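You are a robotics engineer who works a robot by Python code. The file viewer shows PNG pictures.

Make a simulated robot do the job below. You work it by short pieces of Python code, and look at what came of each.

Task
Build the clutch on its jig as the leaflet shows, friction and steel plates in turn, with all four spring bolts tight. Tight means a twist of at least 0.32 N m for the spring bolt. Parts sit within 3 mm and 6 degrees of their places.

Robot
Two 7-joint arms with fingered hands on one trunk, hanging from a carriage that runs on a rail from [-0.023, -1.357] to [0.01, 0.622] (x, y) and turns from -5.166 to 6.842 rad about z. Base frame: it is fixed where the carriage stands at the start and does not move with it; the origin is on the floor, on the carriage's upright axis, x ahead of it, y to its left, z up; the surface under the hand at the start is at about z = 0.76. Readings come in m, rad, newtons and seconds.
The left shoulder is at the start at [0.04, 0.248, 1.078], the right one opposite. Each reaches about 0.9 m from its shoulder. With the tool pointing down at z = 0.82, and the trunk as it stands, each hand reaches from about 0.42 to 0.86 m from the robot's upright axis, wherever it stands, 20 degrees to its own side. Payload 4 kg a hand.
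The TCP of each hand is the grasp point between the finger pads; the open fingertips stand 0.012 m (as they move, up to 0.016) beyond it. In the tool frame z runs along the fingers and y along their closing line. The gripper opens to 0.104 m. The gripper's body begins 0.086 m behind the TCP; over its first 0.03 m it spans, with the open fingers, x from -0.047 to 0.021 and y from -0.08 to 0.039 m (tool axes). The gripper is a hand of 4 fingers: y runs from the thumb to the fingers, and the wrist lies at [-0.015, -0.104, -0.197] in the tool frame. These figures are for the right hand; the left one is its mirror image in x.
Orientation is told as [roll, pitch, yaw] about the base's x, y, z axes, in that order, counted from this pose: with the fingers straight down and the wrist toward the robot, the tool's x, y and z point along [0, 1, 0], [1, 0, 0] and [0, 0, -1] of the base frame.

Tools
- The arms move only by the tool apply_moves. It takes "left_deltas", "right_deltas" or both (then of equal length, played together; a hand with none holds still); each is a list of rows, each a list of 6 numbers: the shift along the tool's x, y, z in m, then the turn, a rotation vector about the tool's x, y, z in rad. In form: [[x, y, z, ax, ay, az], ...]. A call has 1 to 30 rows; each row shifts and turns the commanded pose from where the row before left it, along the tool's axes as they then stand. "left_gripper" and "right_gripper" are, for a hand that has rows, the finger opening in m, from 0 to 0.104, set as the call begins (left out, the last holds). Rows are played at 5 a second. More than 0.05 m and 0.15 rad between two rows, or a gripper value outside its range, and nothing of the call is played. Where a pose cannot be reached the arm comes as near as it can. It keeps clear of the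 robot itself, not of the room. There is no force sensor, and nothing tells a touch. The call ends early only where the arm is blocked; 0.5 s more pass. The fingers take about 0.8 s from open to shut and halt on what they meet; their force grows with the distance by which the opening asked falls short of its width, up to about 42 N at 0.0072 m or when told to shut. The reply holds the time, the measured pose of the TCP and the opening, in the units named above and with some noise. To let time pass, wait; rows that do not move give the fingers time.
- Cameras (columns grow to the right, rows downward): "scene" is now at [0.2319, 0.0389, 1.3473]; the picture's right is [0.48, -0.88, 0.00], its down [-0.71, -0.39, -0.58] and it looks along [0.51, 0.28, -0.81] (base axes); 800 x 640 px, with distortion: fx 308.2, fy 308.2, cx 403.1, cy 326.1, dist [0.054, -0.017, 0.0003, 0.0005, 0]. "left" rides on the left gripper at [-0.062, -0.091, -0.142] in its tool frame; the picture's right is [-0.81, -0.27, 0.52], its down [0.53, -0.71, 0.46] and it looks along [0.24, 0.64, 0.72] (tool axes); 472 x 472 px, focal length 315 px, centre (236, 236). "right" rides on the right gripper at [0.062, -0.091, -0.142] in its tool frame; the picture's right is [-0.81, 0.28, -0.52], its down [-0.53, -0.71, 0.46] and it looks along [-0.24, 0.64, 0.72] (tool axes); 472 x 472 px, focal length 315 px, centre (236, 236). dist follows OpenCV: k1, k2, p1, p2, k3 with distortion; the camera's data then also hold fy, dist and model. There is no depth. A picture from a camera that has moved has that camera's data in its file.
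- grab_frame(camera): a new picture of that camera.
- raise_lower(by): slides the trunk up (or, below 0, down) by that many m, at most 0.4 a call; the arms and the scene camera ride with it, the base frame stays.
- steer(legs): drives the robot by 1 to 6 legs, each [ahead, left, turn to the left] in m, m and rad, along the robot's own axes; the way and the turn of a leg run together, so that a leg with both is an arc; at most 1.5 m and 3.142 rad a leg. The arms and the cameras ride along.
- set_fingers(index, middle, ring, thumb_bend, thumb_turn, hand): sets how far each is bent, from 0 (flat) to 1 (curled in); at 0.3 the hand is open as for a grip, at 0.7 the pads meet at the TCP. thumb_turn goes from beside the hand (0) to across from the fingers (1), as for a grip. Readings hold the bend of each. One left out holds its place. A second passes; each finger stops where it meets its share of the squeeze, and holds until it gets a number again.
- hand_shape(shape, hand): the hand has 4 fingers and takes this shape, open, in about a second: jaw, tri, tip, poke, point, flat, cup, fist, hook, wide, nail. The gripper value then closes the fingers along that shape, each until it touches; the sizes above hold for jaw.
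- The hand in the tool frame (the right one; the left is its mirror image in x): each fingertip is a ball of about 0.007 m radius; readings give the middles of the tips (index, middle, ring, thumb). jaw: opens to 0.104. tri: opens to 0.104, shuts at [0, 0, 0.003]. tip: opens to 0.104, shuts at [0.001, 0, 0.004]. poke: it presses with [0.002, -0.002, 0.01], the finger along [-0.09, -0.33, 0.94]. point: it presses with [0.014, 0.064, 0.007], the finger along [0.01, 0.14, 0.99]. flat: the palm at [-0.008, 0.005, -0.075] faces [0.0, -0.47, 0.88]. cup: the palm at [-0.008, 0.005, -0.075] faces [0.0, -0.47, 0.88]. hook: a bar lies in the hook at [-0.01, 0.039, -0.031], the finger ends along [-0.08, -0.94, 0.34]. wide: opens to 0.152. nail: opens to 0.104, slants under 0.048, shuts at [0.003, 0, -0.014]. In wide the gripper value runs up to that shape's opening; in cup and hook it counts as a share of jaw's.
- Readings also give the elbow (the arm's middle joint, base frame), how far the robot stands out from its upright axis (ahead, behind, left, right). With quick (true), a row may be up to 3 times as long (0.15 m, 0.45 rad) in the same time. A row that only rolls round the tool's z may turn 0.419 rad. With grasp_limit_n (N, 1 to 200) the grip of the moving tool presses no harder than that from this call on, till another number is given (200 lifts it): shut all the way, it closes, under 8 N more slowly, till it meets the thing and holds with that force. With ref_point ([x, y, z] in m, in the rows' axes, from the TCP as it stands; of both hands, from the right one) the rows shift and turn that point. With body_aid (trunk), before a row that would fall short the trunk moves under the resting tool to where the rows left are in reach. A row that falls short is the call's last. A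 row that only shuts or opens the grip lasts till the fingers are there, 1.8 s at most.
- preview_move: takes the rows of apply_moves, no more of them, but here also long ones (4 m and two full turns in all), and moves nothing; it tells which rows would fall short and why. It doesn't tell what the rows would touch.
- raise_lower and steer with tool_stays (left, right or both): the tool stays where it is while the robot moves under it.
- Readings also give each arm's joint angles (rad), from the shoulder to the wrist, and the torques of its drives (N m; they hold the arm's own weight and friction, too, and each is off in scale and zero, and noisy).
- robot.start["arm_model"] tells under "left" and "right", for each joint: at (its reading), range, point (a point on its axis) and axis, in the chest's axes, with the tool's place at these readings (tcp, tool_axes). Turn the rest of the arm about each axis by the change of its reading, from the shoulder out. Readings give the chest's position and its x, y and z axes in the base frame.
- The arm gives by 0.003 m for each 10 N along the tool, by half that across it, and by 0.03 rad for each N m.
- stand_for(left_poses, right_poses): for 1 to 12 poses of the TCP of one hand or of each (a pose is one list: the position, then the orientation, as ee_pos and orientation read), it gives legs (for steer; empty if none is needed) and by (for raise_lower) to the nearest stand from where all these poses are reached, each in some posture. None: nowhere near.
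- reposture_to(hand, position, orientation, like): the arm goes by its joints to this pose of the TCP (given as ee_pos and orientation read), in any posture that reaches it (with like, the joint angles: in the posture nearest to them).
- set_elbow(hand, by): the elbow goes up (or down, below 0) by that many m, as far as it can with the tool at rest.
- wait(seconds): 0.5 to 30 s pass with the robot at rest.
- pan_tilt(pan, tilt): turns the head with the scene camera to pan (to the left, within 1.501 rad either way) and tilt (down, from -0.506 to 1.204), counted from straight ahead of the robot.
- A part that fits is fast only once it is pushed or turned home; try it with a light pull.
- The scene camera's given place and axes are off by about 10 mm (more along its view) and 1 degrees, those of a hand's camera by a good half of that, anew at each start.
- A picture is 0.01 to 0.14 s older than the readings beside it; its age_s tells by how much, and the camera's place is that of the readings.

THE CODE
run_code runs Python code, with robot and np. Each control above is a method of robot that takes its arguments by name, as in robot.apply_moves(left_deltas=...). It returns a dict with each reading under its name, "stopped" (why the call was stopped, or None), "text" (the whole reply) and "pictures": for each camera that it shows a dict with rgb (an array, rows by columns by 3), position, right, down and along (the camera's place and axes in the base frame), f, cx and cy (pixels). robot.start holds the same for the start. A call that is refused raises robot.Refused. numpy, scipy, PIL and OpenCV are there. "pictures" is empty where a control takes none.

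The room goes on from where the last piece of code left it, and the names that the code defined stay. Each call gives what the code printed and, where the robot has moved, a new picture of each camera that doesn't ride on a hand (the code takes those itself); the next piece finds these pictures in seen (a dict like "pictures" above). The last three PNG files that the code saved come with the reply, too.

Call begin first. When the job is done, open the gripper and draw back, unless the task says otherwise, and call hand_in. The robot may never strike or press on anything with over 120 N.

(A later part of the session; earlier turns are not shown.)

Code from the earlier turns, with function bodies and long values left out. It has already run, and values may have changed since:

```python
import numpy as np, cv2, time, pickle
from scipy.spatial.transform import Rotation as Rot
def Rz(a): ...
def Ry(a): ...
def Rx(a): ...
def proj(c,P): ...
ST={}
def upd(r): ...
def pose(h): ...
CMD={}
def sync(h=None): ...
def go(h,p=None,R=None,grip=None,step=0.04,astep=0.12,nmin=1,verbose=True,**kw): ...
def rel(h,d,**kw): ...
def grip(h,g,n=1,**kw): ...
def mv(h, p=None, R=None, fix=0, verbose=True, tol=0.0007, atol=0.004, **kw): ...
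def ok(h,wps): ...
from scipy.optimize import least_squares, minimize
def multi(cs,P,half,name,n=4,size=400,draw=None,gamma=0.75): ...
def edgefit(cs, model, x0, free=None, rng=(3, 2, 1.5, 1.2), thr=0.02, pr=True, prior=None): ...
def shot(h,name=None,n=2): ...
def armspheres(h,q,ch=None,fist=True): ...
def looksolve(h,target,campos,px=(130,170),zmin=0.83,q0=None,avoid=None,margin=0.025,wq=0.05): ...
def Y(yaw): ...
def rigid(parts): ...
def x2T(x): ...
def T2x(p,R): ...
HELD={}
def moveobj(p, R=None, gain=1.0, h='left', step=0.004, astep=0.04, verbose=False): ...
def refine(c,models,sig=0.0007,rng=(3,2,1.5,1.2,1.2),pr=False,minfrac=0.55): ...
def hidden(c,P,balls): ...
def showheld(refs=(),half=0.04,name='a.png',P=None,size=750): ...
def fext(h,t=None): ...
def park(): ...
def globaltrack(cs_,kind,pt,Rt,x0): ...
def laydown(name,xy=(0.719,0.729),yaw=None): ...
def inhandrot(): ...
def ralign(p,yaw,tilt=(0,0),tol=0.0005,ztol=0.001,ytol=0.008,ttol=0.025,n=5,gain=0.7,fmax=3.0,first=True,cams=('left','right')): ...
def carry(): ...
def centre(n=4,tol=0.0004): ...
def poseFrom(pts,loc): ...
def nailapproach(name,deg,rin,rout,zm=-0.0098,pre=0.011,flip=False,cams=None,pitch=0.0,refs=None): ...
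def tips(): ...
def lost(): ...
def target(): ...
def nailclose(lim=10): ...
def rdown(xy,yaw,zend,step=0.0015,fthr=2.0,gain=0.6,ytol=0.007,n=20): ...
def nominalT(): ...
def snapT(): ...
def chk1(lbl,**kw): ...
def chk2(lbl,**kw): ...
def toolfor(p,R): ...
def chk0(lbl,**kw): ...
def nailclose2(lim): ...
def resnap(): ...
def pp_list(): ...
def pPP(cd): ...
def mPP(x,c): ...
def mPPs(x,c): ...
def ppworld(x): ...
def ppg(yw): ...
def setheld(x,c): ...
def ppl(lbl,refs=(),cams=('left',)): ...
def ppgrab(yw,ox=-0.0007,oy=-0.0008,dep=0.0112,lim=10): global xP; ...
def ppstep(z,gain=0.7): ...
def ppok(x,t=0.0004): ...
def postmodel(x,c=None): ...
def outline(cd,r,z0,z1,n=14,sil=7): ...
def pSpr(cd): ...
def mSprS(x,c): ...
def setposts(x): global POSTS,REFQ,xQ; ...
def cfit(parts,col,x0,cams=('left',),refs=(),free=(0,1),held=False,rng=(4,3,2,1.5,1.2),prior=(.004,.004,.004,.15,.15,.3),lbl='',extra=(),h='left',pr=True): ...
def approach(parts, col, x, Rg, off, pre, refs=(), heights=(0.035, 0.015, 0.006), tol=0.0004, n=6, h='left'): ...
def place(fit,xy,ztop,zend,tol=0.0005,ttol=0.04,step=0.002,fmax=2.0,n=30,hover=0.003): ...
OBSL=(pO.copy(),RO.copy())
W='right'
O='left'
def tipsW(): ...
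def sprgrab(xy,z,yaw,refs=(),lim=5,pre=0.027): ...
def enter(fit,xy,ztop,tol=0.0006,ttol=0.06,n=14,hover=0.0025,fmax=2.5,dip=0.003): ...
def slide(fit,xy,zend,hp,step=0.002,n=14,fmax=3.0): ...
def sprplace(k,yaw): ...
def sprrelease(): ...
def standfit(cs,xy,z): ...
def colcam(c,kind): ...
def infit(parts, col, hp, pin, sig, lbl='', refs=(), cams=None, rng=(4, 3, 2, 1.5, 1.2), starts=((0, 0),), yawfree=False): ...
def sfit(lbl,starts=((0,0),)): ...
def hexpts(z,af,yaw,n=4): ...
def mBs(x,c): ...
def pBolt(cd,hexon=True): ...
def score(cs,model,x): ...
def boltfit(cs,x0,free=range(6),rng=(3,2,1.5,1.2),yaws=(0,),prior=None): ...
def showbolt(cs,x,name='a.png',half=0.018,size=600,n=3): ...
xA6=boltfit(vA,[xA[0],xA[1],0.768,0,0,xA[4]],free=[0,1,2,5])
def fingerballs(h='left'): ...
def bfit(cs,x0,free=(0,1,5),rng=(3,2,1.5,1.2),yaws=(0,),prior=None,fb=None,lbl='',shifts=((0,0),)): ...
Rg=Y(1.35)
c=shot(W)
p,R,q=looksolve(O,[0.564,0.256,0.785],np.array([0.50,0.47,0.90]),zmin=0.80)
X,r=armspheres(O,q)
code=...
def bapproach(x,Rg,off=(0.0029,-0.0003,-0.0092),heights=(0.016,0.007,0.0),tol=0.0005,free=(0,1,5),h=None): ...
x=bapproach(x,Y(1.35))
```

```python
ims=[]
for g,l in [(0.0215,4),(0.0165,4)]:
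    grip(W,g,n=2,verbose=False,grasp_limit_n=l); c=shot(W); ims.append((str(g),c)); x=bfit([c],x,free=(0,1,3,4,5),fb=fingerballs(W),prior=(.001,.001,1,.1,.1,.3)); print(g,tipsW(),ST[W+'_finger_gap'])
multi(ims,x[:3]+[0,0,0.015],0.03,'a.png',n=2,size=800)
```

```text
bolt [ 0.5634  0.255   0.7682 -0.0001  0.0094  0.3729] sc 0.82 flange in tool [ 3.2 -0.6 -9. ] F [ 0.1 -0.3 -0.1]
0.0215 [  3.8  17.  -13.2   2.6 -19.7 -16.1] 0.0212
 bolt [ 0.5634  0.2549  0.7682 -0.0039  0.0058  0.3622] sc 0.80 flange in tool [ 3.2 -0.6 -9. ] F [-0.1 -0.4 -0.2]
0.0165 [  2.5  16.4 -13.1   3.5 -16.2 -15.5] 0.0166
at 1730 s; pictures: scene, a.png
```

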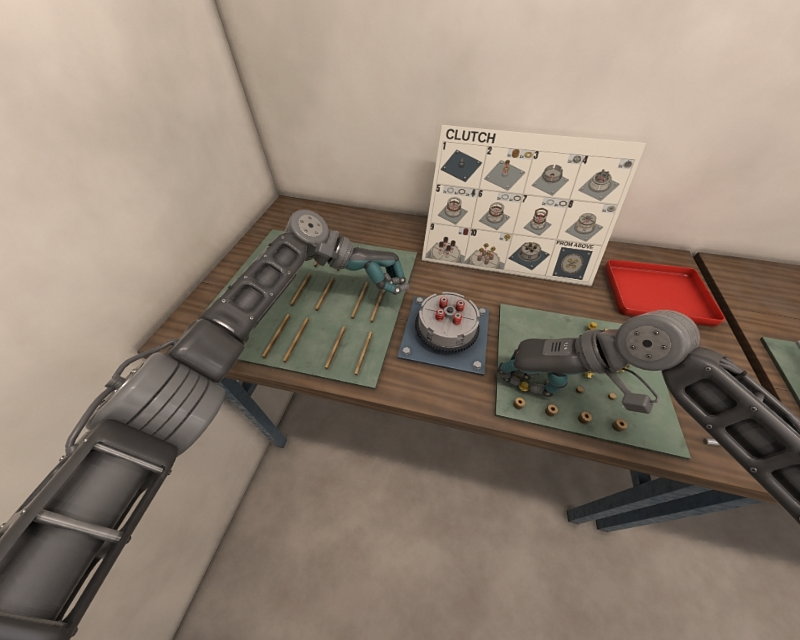

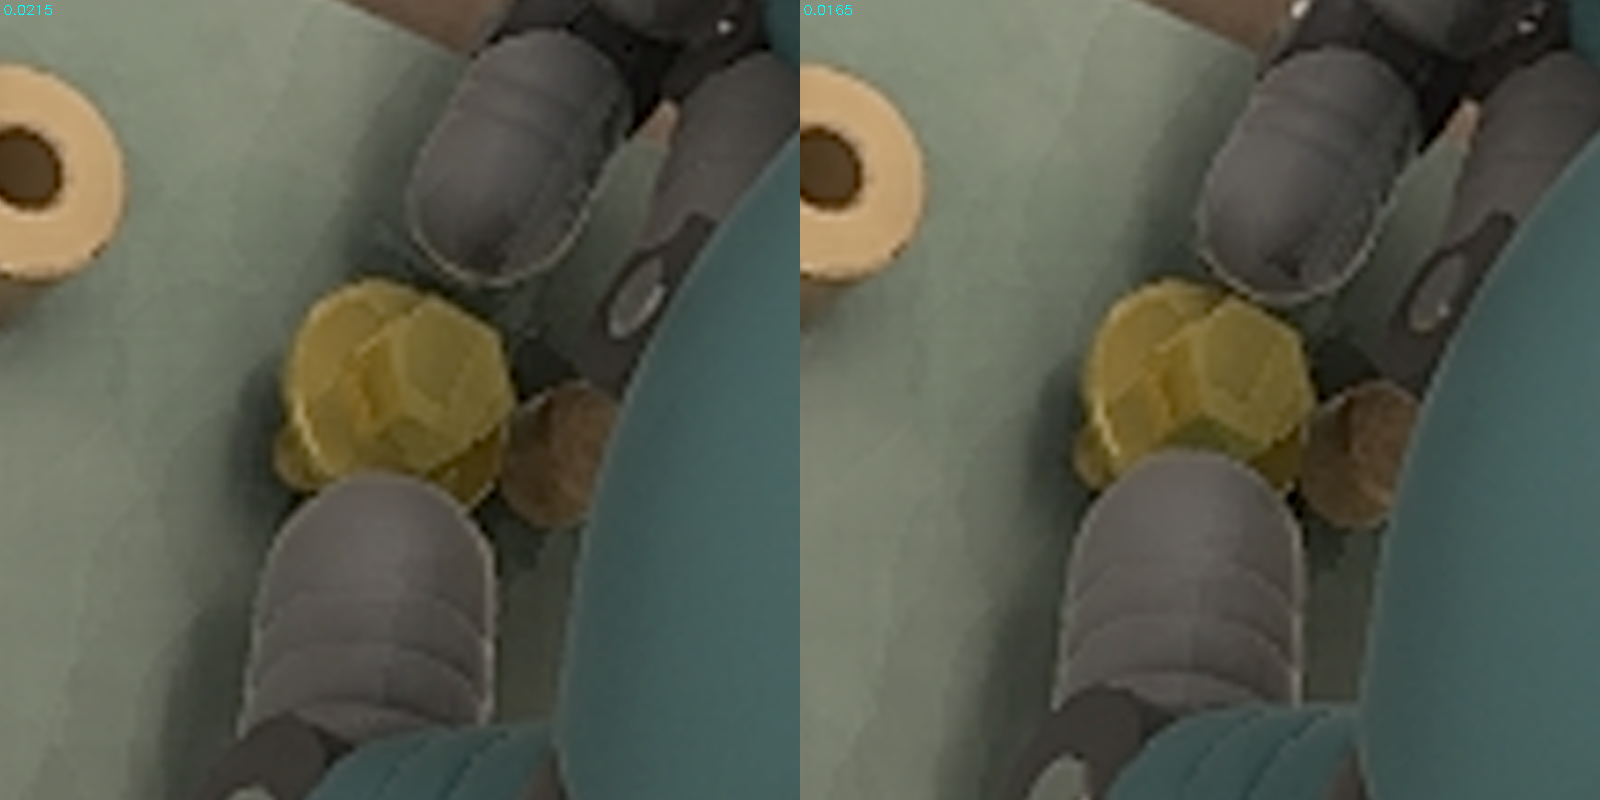

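```python
ims=[]; sync(W); rel(W,[0,0,-0.0007],verbose=False)
c=shot(W); x=bfit([c],x,free=(0,1,3,4,5),fb=fingerballs(W),prior=(.001,.001,1,.1,.1,.3)); ims.append(('low',c))
for g,l in [(0.0125,4),(0.0,5)]:
    grip(W,g,n=2,verbose=False,grasp_limit_n=l); c=shot(W); ims.append((str(g),c)); x=bfit([c],x,free=(0,1,3,4,5),fb=fingerballs(W),prior=(.001,.001,1,.1,.1,.3)); print(g,tipsW(),ST[W+'_finger_gap'])
multi(ims,x[:3]+[0,0,0.015],0.03,'a.png',n=3,size=640)
```

```text
bolt [ 0.5646  0.2558  0.7682 -0.0021 -0.001   0.3697] sc 0.84 flange in tool [  3.2  -0.5 -10. ] F [-0.6 -0.7  0.6]
 bolt [0.5637 0.255  0.7682 0.0053 0.0126 0.3811] sc 0.79 flange in tool [ 3.5 -0.7 -9.6] F [-0.   0.1  1.3]
0.0125 [  3.7  14.2 -13.9   2.  -15.3 -15.5] 0.014
 bolt [ 0.5637  0.2549  0.7682 -0.0014  0.0006  0.3454] sc 0.80 flange in tool [ 3.7 -0.7 -9.6] F [ 0.1 -0.1  1.7]
0.0 [  3.7  14.2 -13.9   2.7 -14.8 -14.4] 0.0139
at 1732 s; pictures: scene, a.png
```

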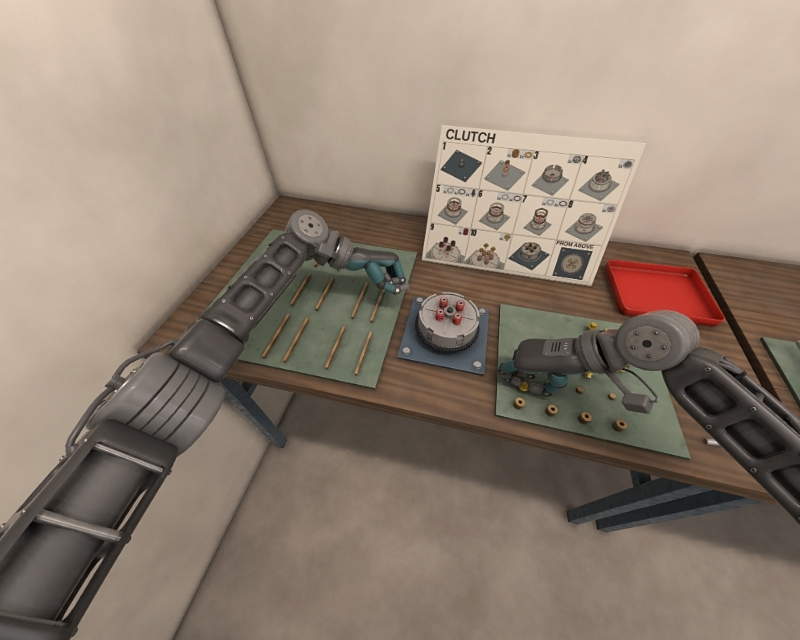

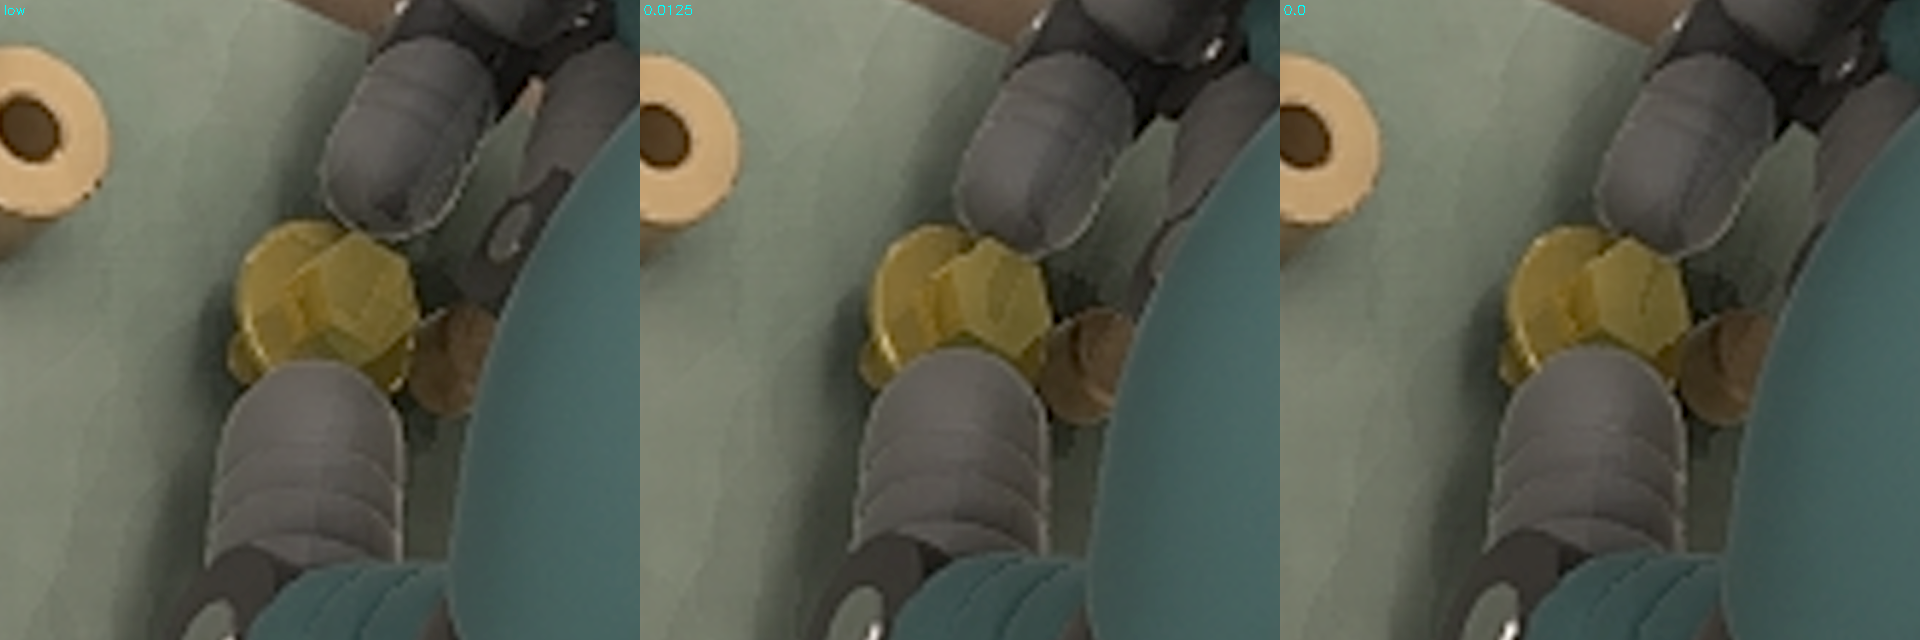

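```python
code='''
def bhold():
    x=HELD['x']; pt,Rt=HELD['cs'][0]['tool']; p,R=x2T(x); Q=Rt.T@R; D=np.diag([1,-1,-1.])
    u0=np.r_[Rt.T@(p+R[:,2]*0.0148-pt),0,0,0]
    s=least_squares(lambda a:Rot.from_matrix((Ry(a[0])@Rx(a[1])@D@Rz(a[2])).T@Q).as_rotvec(),[0,0,np.arctan2((D@Q)[1,0],(D@Q)[0,0])]); u0[3:]=s.x; HELD['u']=u0; HELD['pin']=u0[:3].copy()
def hfit(lbl='',cams=None,refs=(),starts=((0,0),),sig=(.001,.0008,.001,.15,.1,.3)):
    return infit(pBolt,None,0.0148,HELD['u'][:3].copy(),sig,lbl,refs,cams=cams or (W,),starts=starts,yawfree=True,rng=(3,2,1.5,1.2))
'''
open('/workdir/runs/start0/lib30.py','a').write(code); exec(code)
bhold(); print(HELD['u']); ims=[]; sync(W)
for dz in (0.0015,0.0015,0.003):
    rel(W,[0,0,dz],verbose=False); x=hfit('lift'); print(tipsW(),ST[W+'_finger_gap']); ims.append((str(dz),HELD['cs'][0]))
multi(ims,x[:3]+[0,0,0.015],0.03,'b.png',n=3,size=640); showheld(half=0.025,P=x[:3]+[0,0,0.012])
```

```text
[ 0.0037 -0.0007 -0.0096  0.0021  0.0009 -2.5752]
lift x [0.5636 0.2547 0.7687 0.009  0.0008 0.3879] pin [ 3.6 -0.6 -9.4] [ 0.005 -0.01  -2.533] sc 0.76 F [ 0.2 -0.   0.9] t 1732.8
[  3.7  14.2 -13.9   2.7 -14.8 -14.4] 0.0137
lift x [0.5629 0.2548 0.7688 0.0064 0.0084 0.3931] pin [ 3.5 -0.4 -9. ] [ 0.012 -0.006 -2.527] sc 0.75 F [-0.2 -0.  -0.5] t 1733.3
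[  3.7  14.2 -13.9   2.7 -14.8 -14.4] 0.0132
lift x [0.5638 0.2562 0.7713 0.011  0.0184 0.4393] pin [ 3.5 -0.3 -8.2] [ 0.023 -0.007 -2.481] sc 0.73 F [ 0.4  0.1 -0.4] t 1733.8
[  2.6  13.8 -12.4   2.7 -14.8 -14.4] 0.0128
at 1734 s; pictures: scene, b.png, a.png
```

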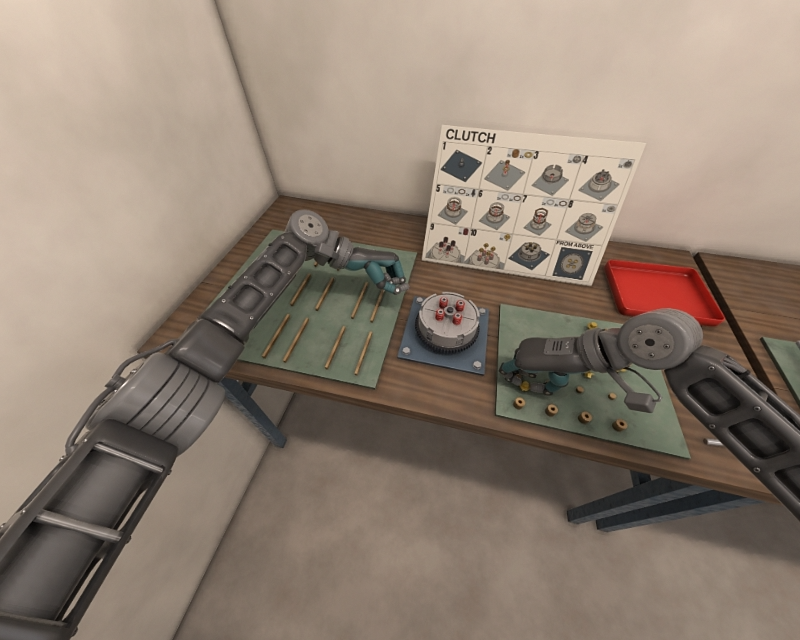

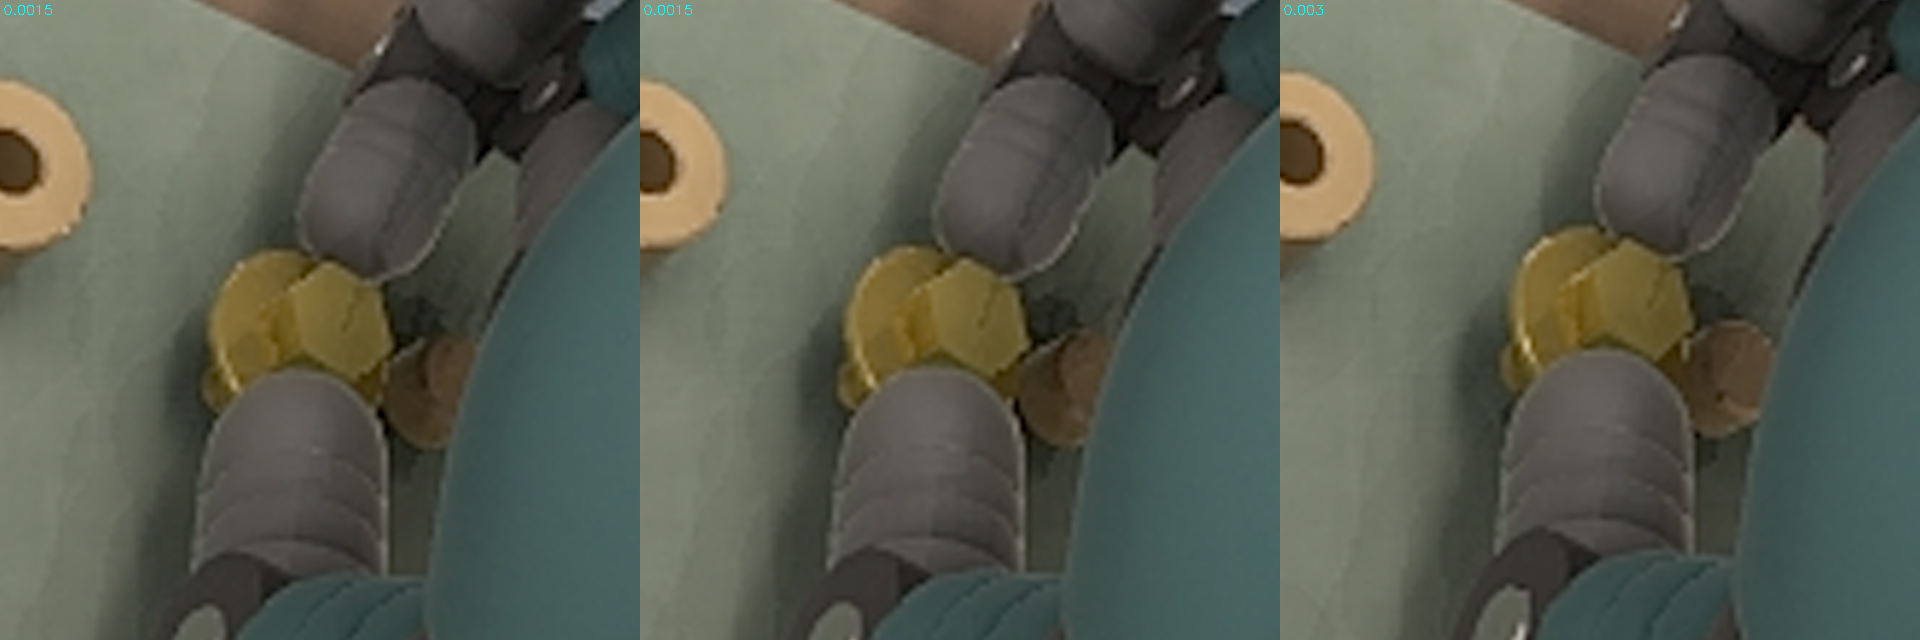

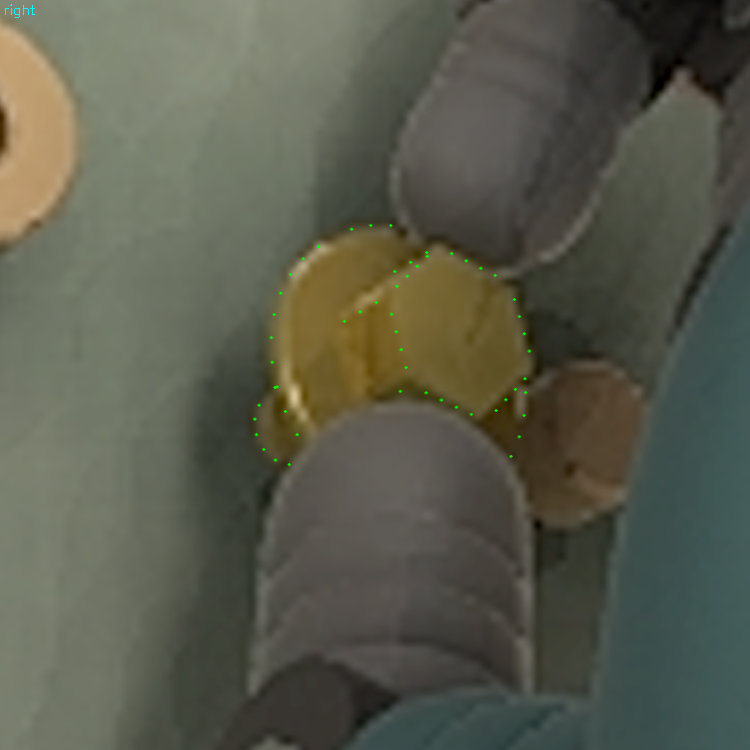

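```python
rel(W,[0,0,0.006],step=0.003,verbose=False); x=hfit('lift'); print(tipsW(),ST[W+'_finger_gap'])
rel(W,[0,0,0.012],step=0.006,verbose=False); x=hfit('lift'); print(tipsW(),ST[W+'_finger_gap'])
Rn=Y(0.1); pz=CMD[W][0].copy()
print(ok(W,[([pz[0],pz[1],0.87],CMD[W][1]),([*POSTS[1][:2],0.87],Rn),([*POSTS[1][:2],0.84],Rn)]))
if abs(HELD['u'][2]+0.008)<0.002 and ST[W+'_finger_gap']>0.011:
    go(W,pz+[0.03,0.0,0.0],Y(0.8),step=0.015,astep=0.08,verbose=False); x=hfit('turn'); print(tipsW(),ST[W+'_finger_gap'])
showheld(half=0.025,P=x[:3]+[0,0,0.012])
```

```text
lift x [ 0.5632  0.2556  0.7773  0.0285 -0.048   0.4298] pin [ 3.2 -0.2 -8.1] [-0.038 -0.039 -2.491] sc 0.70 F [ 0.1  0.2 -0.5] t 1734.7
[  2.6  13.8 -12.4   2.7 -14.8 -14.4] 0.0128
lift x [ 0.5636  0.2543  0.7888  0.014  -0.0002  0.4309] pin [ 3.2 -0.1 -7.8] [ 0.005 -0.014 -2.49 ] sc 0.67 F [ 0.3  0.1 -0.7] t 1735.5
[  2.6  13.8 -12.4   2.7 -14.8 -14.4] 0.0128
True
turn x [ 0.5956  0.2591  0.7913 -0.008  -0.058  -0.2426] pin [ 3.1  0.2 -7.7] [-0.047 -0.034 -2.619] sc 0.65 F [ 0.4  0.6 -0.6] t 1737.3
[  2.6  13.8 -12.4   2.7 -14.8 -14.4] 0.0128
at 1737 s; pictures: scene, a.png
```

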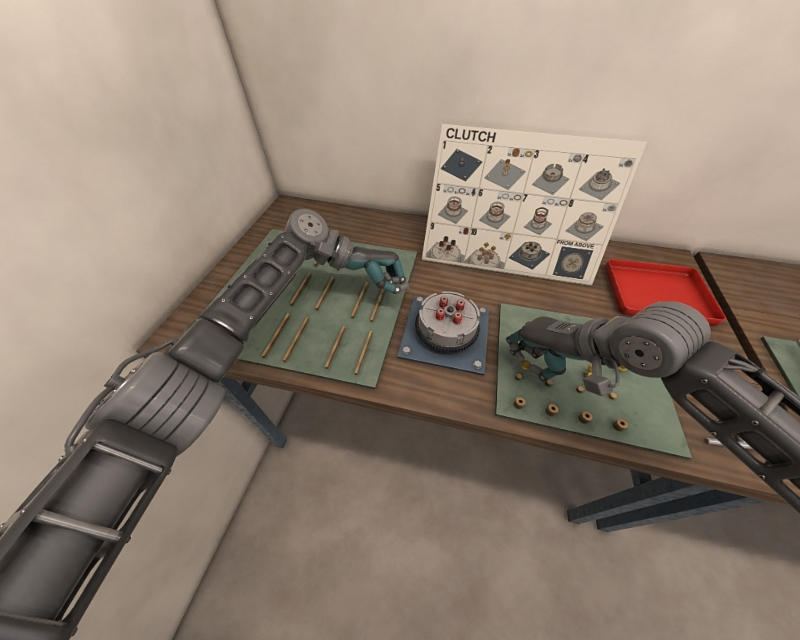

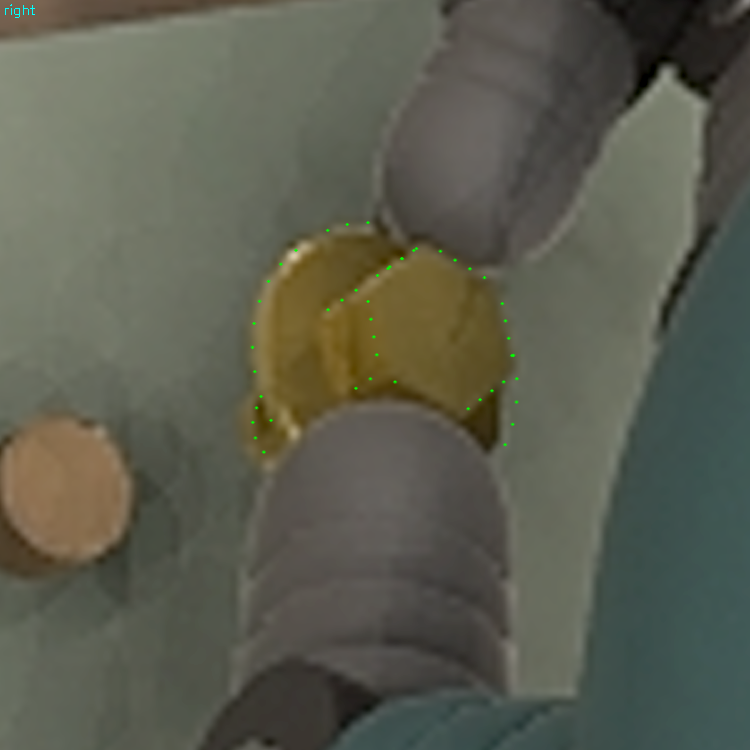

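```python
code='''
def hfit(lbl='',cams=None,refs=None,starts=((0,0),),sig=(.0007,.0006,.0007,.1,.06,.3)):
    return infit(pBolt,None,0.0148,HELD['pin'].copy(),sig,lbl,REFQ if refs is None else refs,cams=cams or (W,O),starts=starts,yawfree=True,rng=(3,2,1.5,1.2))
'''
open('/workdir/runs/start0/lib30.py','a').write(code); exec(code)
HELD['pin']=np.array([0.0034,-0.0003,-0.0082]); HELD['u'][:3]=HELD['pin']; HELD['u'][3:]=[0.01,-0.01,-2.49]
sync(W); rel(W,[0,0,0.08],step=0.02,verbose=False)
go(W,np.array([*POSTS[1][:2],0.853+0.0148])-Rn@HELD['pin']+[0,0,0.006],Rn,step=0.02,astep=0.08,verbose=False)
x=hfit('over'); x=hfit('again'); print(tipsW(),ST[W+'_finger_gap'])
showheld(REFQ,half=0.035,size=900,P=x[:3])
```

```text
over x [ 0.69    0.4271  0.8601  0.0113  0.0139 -0.9019] pin [ 3.4 -0.  -7.8] [ 0.01   0.008 -2.574] sc 0.68 F [-0.9 -0.2  0.4] t 1741.0
again x [ 0.6899  0.4271  0.8601  0.0142  0.0161 -0.9068] pin [ 3.4 -0.  -7.7] [ 0.013  0.01  -2.579] sc 0.69 F [-0.9 -0.2  0.4] t 1741.0
[  2.6  13.8 -12.4   2.7 -14.8 -14.4] 0.0127
at 1741 s; pictures: scene, a.png
```

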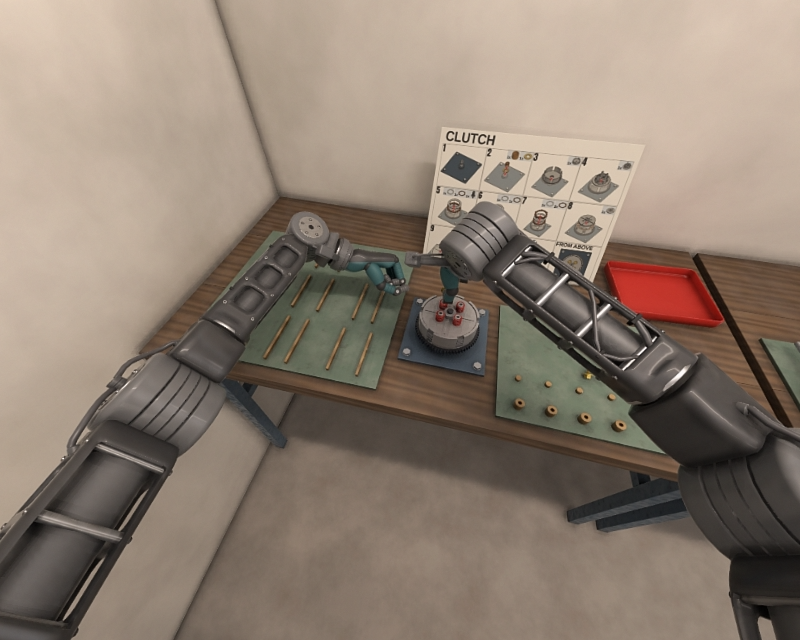

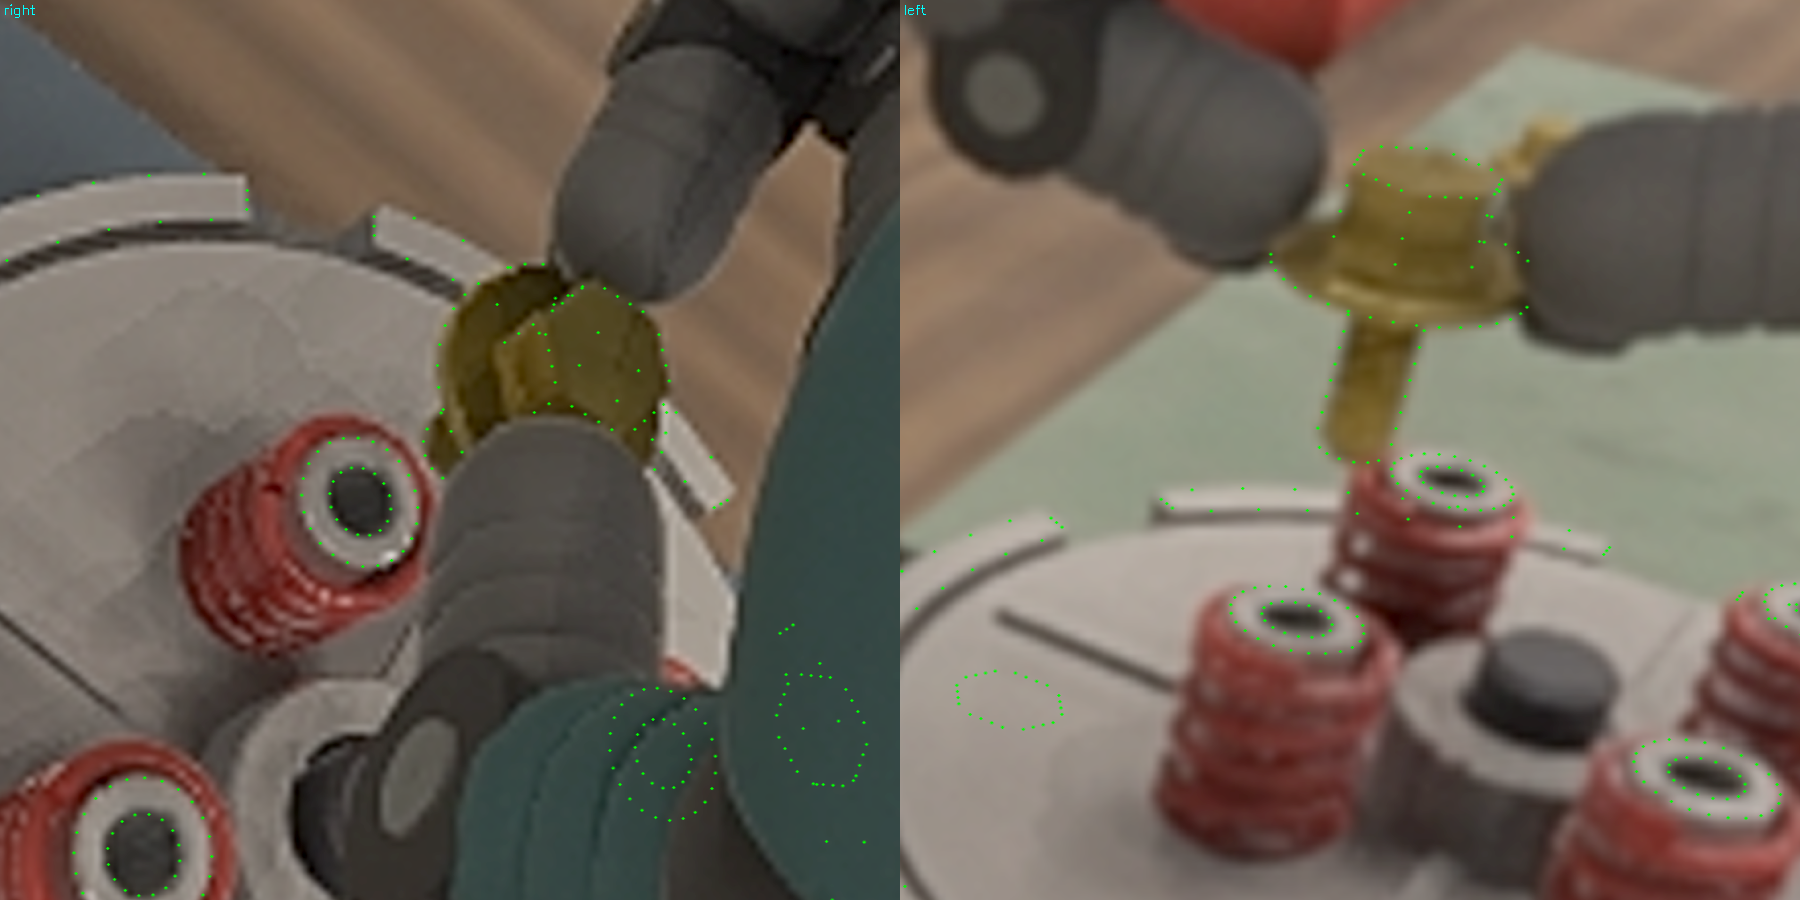

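```python
moveobj([*POSTS[1][:2],0.8485],None,h=W,step=0.004); x=hfit('low')
r=enter(hfit,POSTS[1][:2],0.845,tol=0.0004,ttol=9,n=8,hover=0.002,dip=0.0025,fmax=2.5); print(r); print(tipsW(),ST[W+'_finger_gap'])
showheld(REFQ,half=0.025,size=900,P=POSTS[1][:2].tolist()+[0.852])
```

```text
low x [ 0.6888  0.428   0.8472  0.028   0.0582 -0.9379] pin [ 3.8 -0.3 -7.8] [ 0.032  0.053 -2.613] sc 0.65 F [-0.6 -0.1  0.2] t 1741.9
en x [ 0.6905  0.4267  0.8471  0.0102  0.0402 -0.929 ] pin [ 3.6 -0.1 -7.9] [ 0.012  0.037 -2.604] sc 0.60 F [-0.1 -0.3 -0.1] t 1742.3
en x [ 0.6903  0.4269  0.8472  0.0109  0.0445 -0.9347] pin [ 3.6 -0.2 -7.9] [ 0.013  0.041 -2.61 ] sc 0.61 F [0.1 0.1 0.1] t 1742.6
en x [ 0.6906  0.4265  0.842  -0.0258  0.0363 -0.9439] pin [ 3.6 -0.4 -8.4] [-0.024  0.036 -2.617] sc 0.64 F [-1.8 -0.2  0.6] t 1743.4
in
[  2.6  13.8 -12.4   2.7 -14.8 -14.4] 0.0127
at 1743 s; pictures: scene, a.png
```

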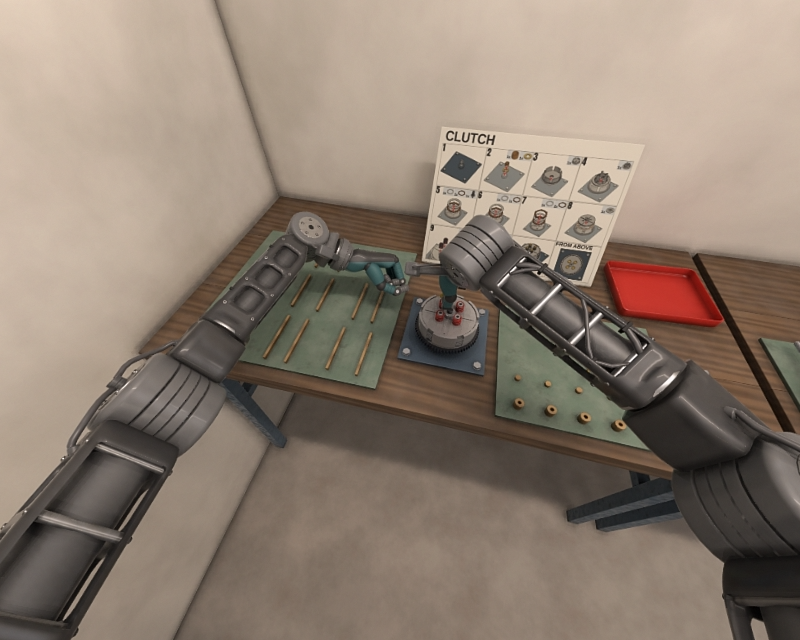

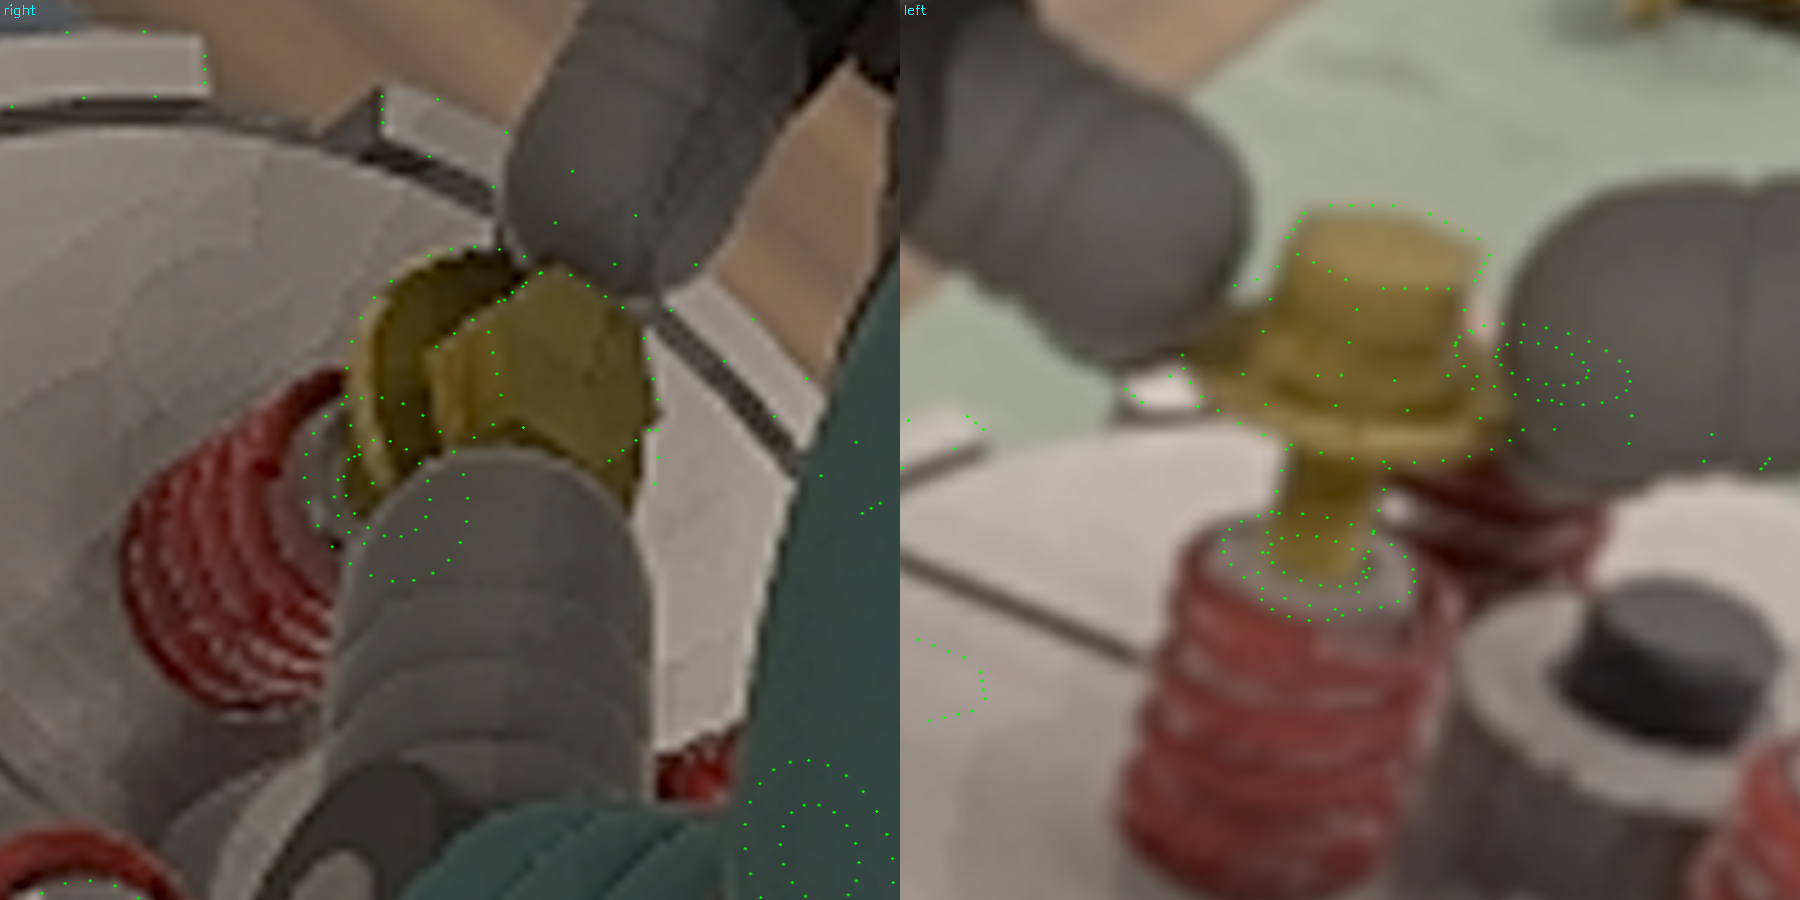

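```python
r=slide(hfit,POSTS[1][:2],0.833,0.0148,step=0.0015,n=8,fmax=2.5); print(r); print(tipsW(),ST[W+'_finger_gap'])
showheld(REFQ,half=0.025,size=900,P=POSTS[1][:2].tolist()+[0.85])
```

```text
sl x [ 0.6901  0.4269  0.8408  0.0142 -0.026  -0.9921] pin [ 3.7 -1.  -8.4] [ 0.008 -0.03  -2.666] sc 0.59 F [-0.2  0.  -0. ] t 1743.9
sl x [ 0.6919  0.4276  0.8392  0.0336 -0.0892 -0.9317] pin [ 3.7 -0.6 -8.5] [ 0.022 -0.095 -2.606] sc 0.58 F [-2.7 -0.6  1.3] t 1744.5
sl x [ 0.6919  0.4281  0.8379  0.0511 -0.0896 -0.9309] pin [ 3.9 -0.4 -8.4] [ 0.039 -0.097 -2.603] sc 0.55 F [-1.5 -0.1  1.2] t 1745.0
sl x [ 0.6914  0.4276  0.8365  0.0105 -0.0673 -0.9398] pin [ 3.9 -0.4 -8.3] [ 0.002 -0.07  -2.614] sc 0.64 F [2.  1.  0.9] t 1745.8
sl x [ 0.692   0.4274  0.8363  0.0051 -0.0861 -0.9686] pin [ 3.8 -0.2 -8.3] [-0.006 -0.088 -2.645] sc 0.58 F [-1.8  1.2  4.1] t 1746.2
force
[  3.4  13.7 -13.3   2.7 -14.8 -14.4] 0.0136
at 1746 s; pictures: scene, a.png
```

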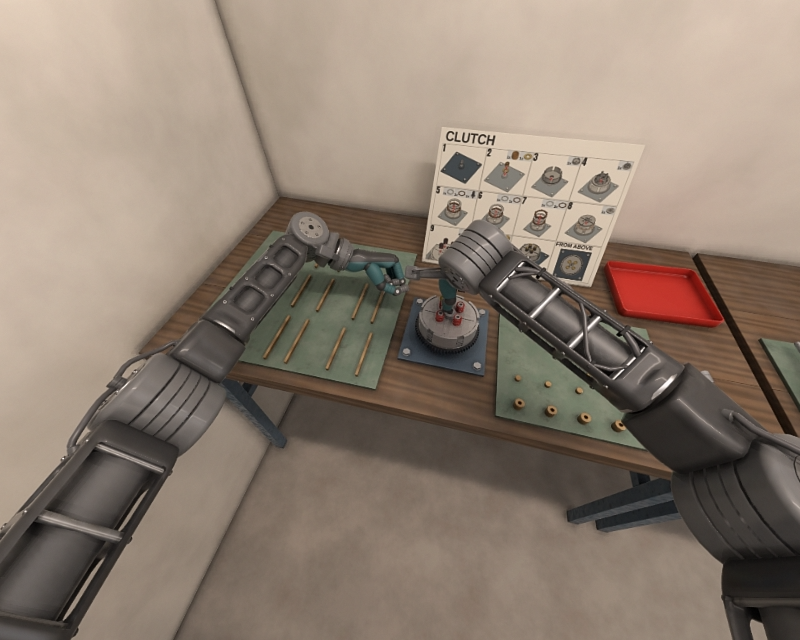

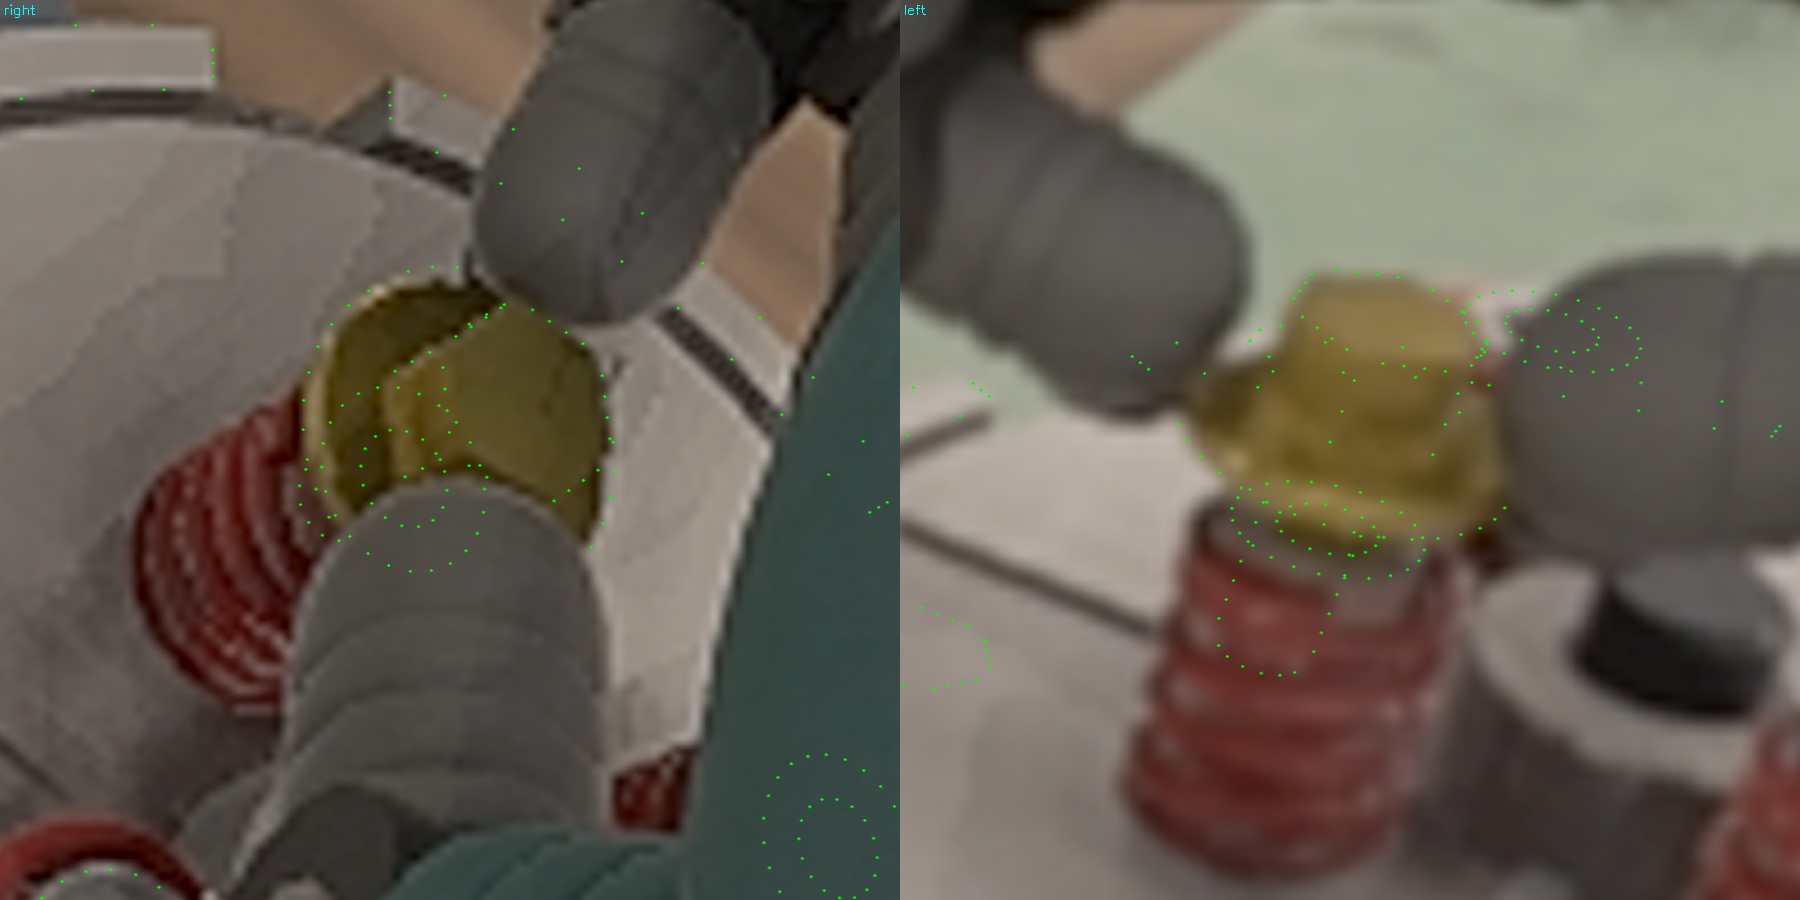

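```python
sync(W); rel(W,[0,0,0.0005],verbose=False)
grip(W,0.03,n=3,verbose=False,grasp_limit_n=4); print(tipsW())
xb=HELD['x'].copy(); xb[:2]=POSTS[1][:2]; xb[3:5]=0
sync(W); rel(W,[0,0,0.02],step=0.005,verbose=False)
code='''
def pHead(cd):
    P,T=pBolt(cd); k=P[:,2]>0.0135; return P[k],T[k]
def headfit(cs,x0,free=(0,1,2,3,4,5),yaws=(0,),dzs=(0,),lbl='',prior=(.0006,.0006,.003,.06,.06,1),fb=None,rng=(3,2,1.5,1.2),pr=True):
    # parameters: flange centre, tilt, spin
    best=None; model=rigid(lambda c,x:c['pts']); o=np.array([0,0,0.014])
    for dy in yaws:
      for dz in dzs:
        x=np.array(x0,float); x[5]+=dy; x[2]+=dz; cc=[dict(c) for c in cs]
        for rr in (rng[:2],rng[2:]):
            p,R=x2T(x)
            for c in cc:
                P,T=pHead(R.T@(c['position']-p)+o); P=P-o
                if fb is not None: v=~hidden(c,p+P@R.T,fb); P,T=P[v],T[v]
                c['pts']=(P,T)
            x=edgefit(cc,model,x,free=list(free),rng=rr,pr=False,prior=prior)
        sc=score(cc,model,x)
        if best is None or sc>best[0]: best=(sc,x,cc)
    sc,x,cc=best; HELD['x']=x; HELD['cs']=cc; HELD['sc']=sc
    if pr: print(lbl,'head',np.round(x,4),'yaw60 %.1f'%(np.degrees(x[5])%60),'sc %.2f'%sc)
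    return x
'''
open('/workdir/runs/start0/lib30.py','a').write(code); exec(code)
cs=[refine(shot(k),REFQ) for k in (W,O)]
xh=headfit(cs,[*POSTS[1][:2],0.850,0,0,xb[5]],dzs=(-0.004,-0.002,0),yaws=(-0.3,0,0.3),fb=fingerballs(W)); showheld(half=0.025,size=900)
```

```text
[  2.6  23.3 -13.8   3.3 -24.2 -15.5]
 head [ 0.6902  0.4273  0.8503  0.0156  0.0214 -0.9447] yaw60 5.9 sc 0.71
at 1749 s; pictures: scene, a.png
```

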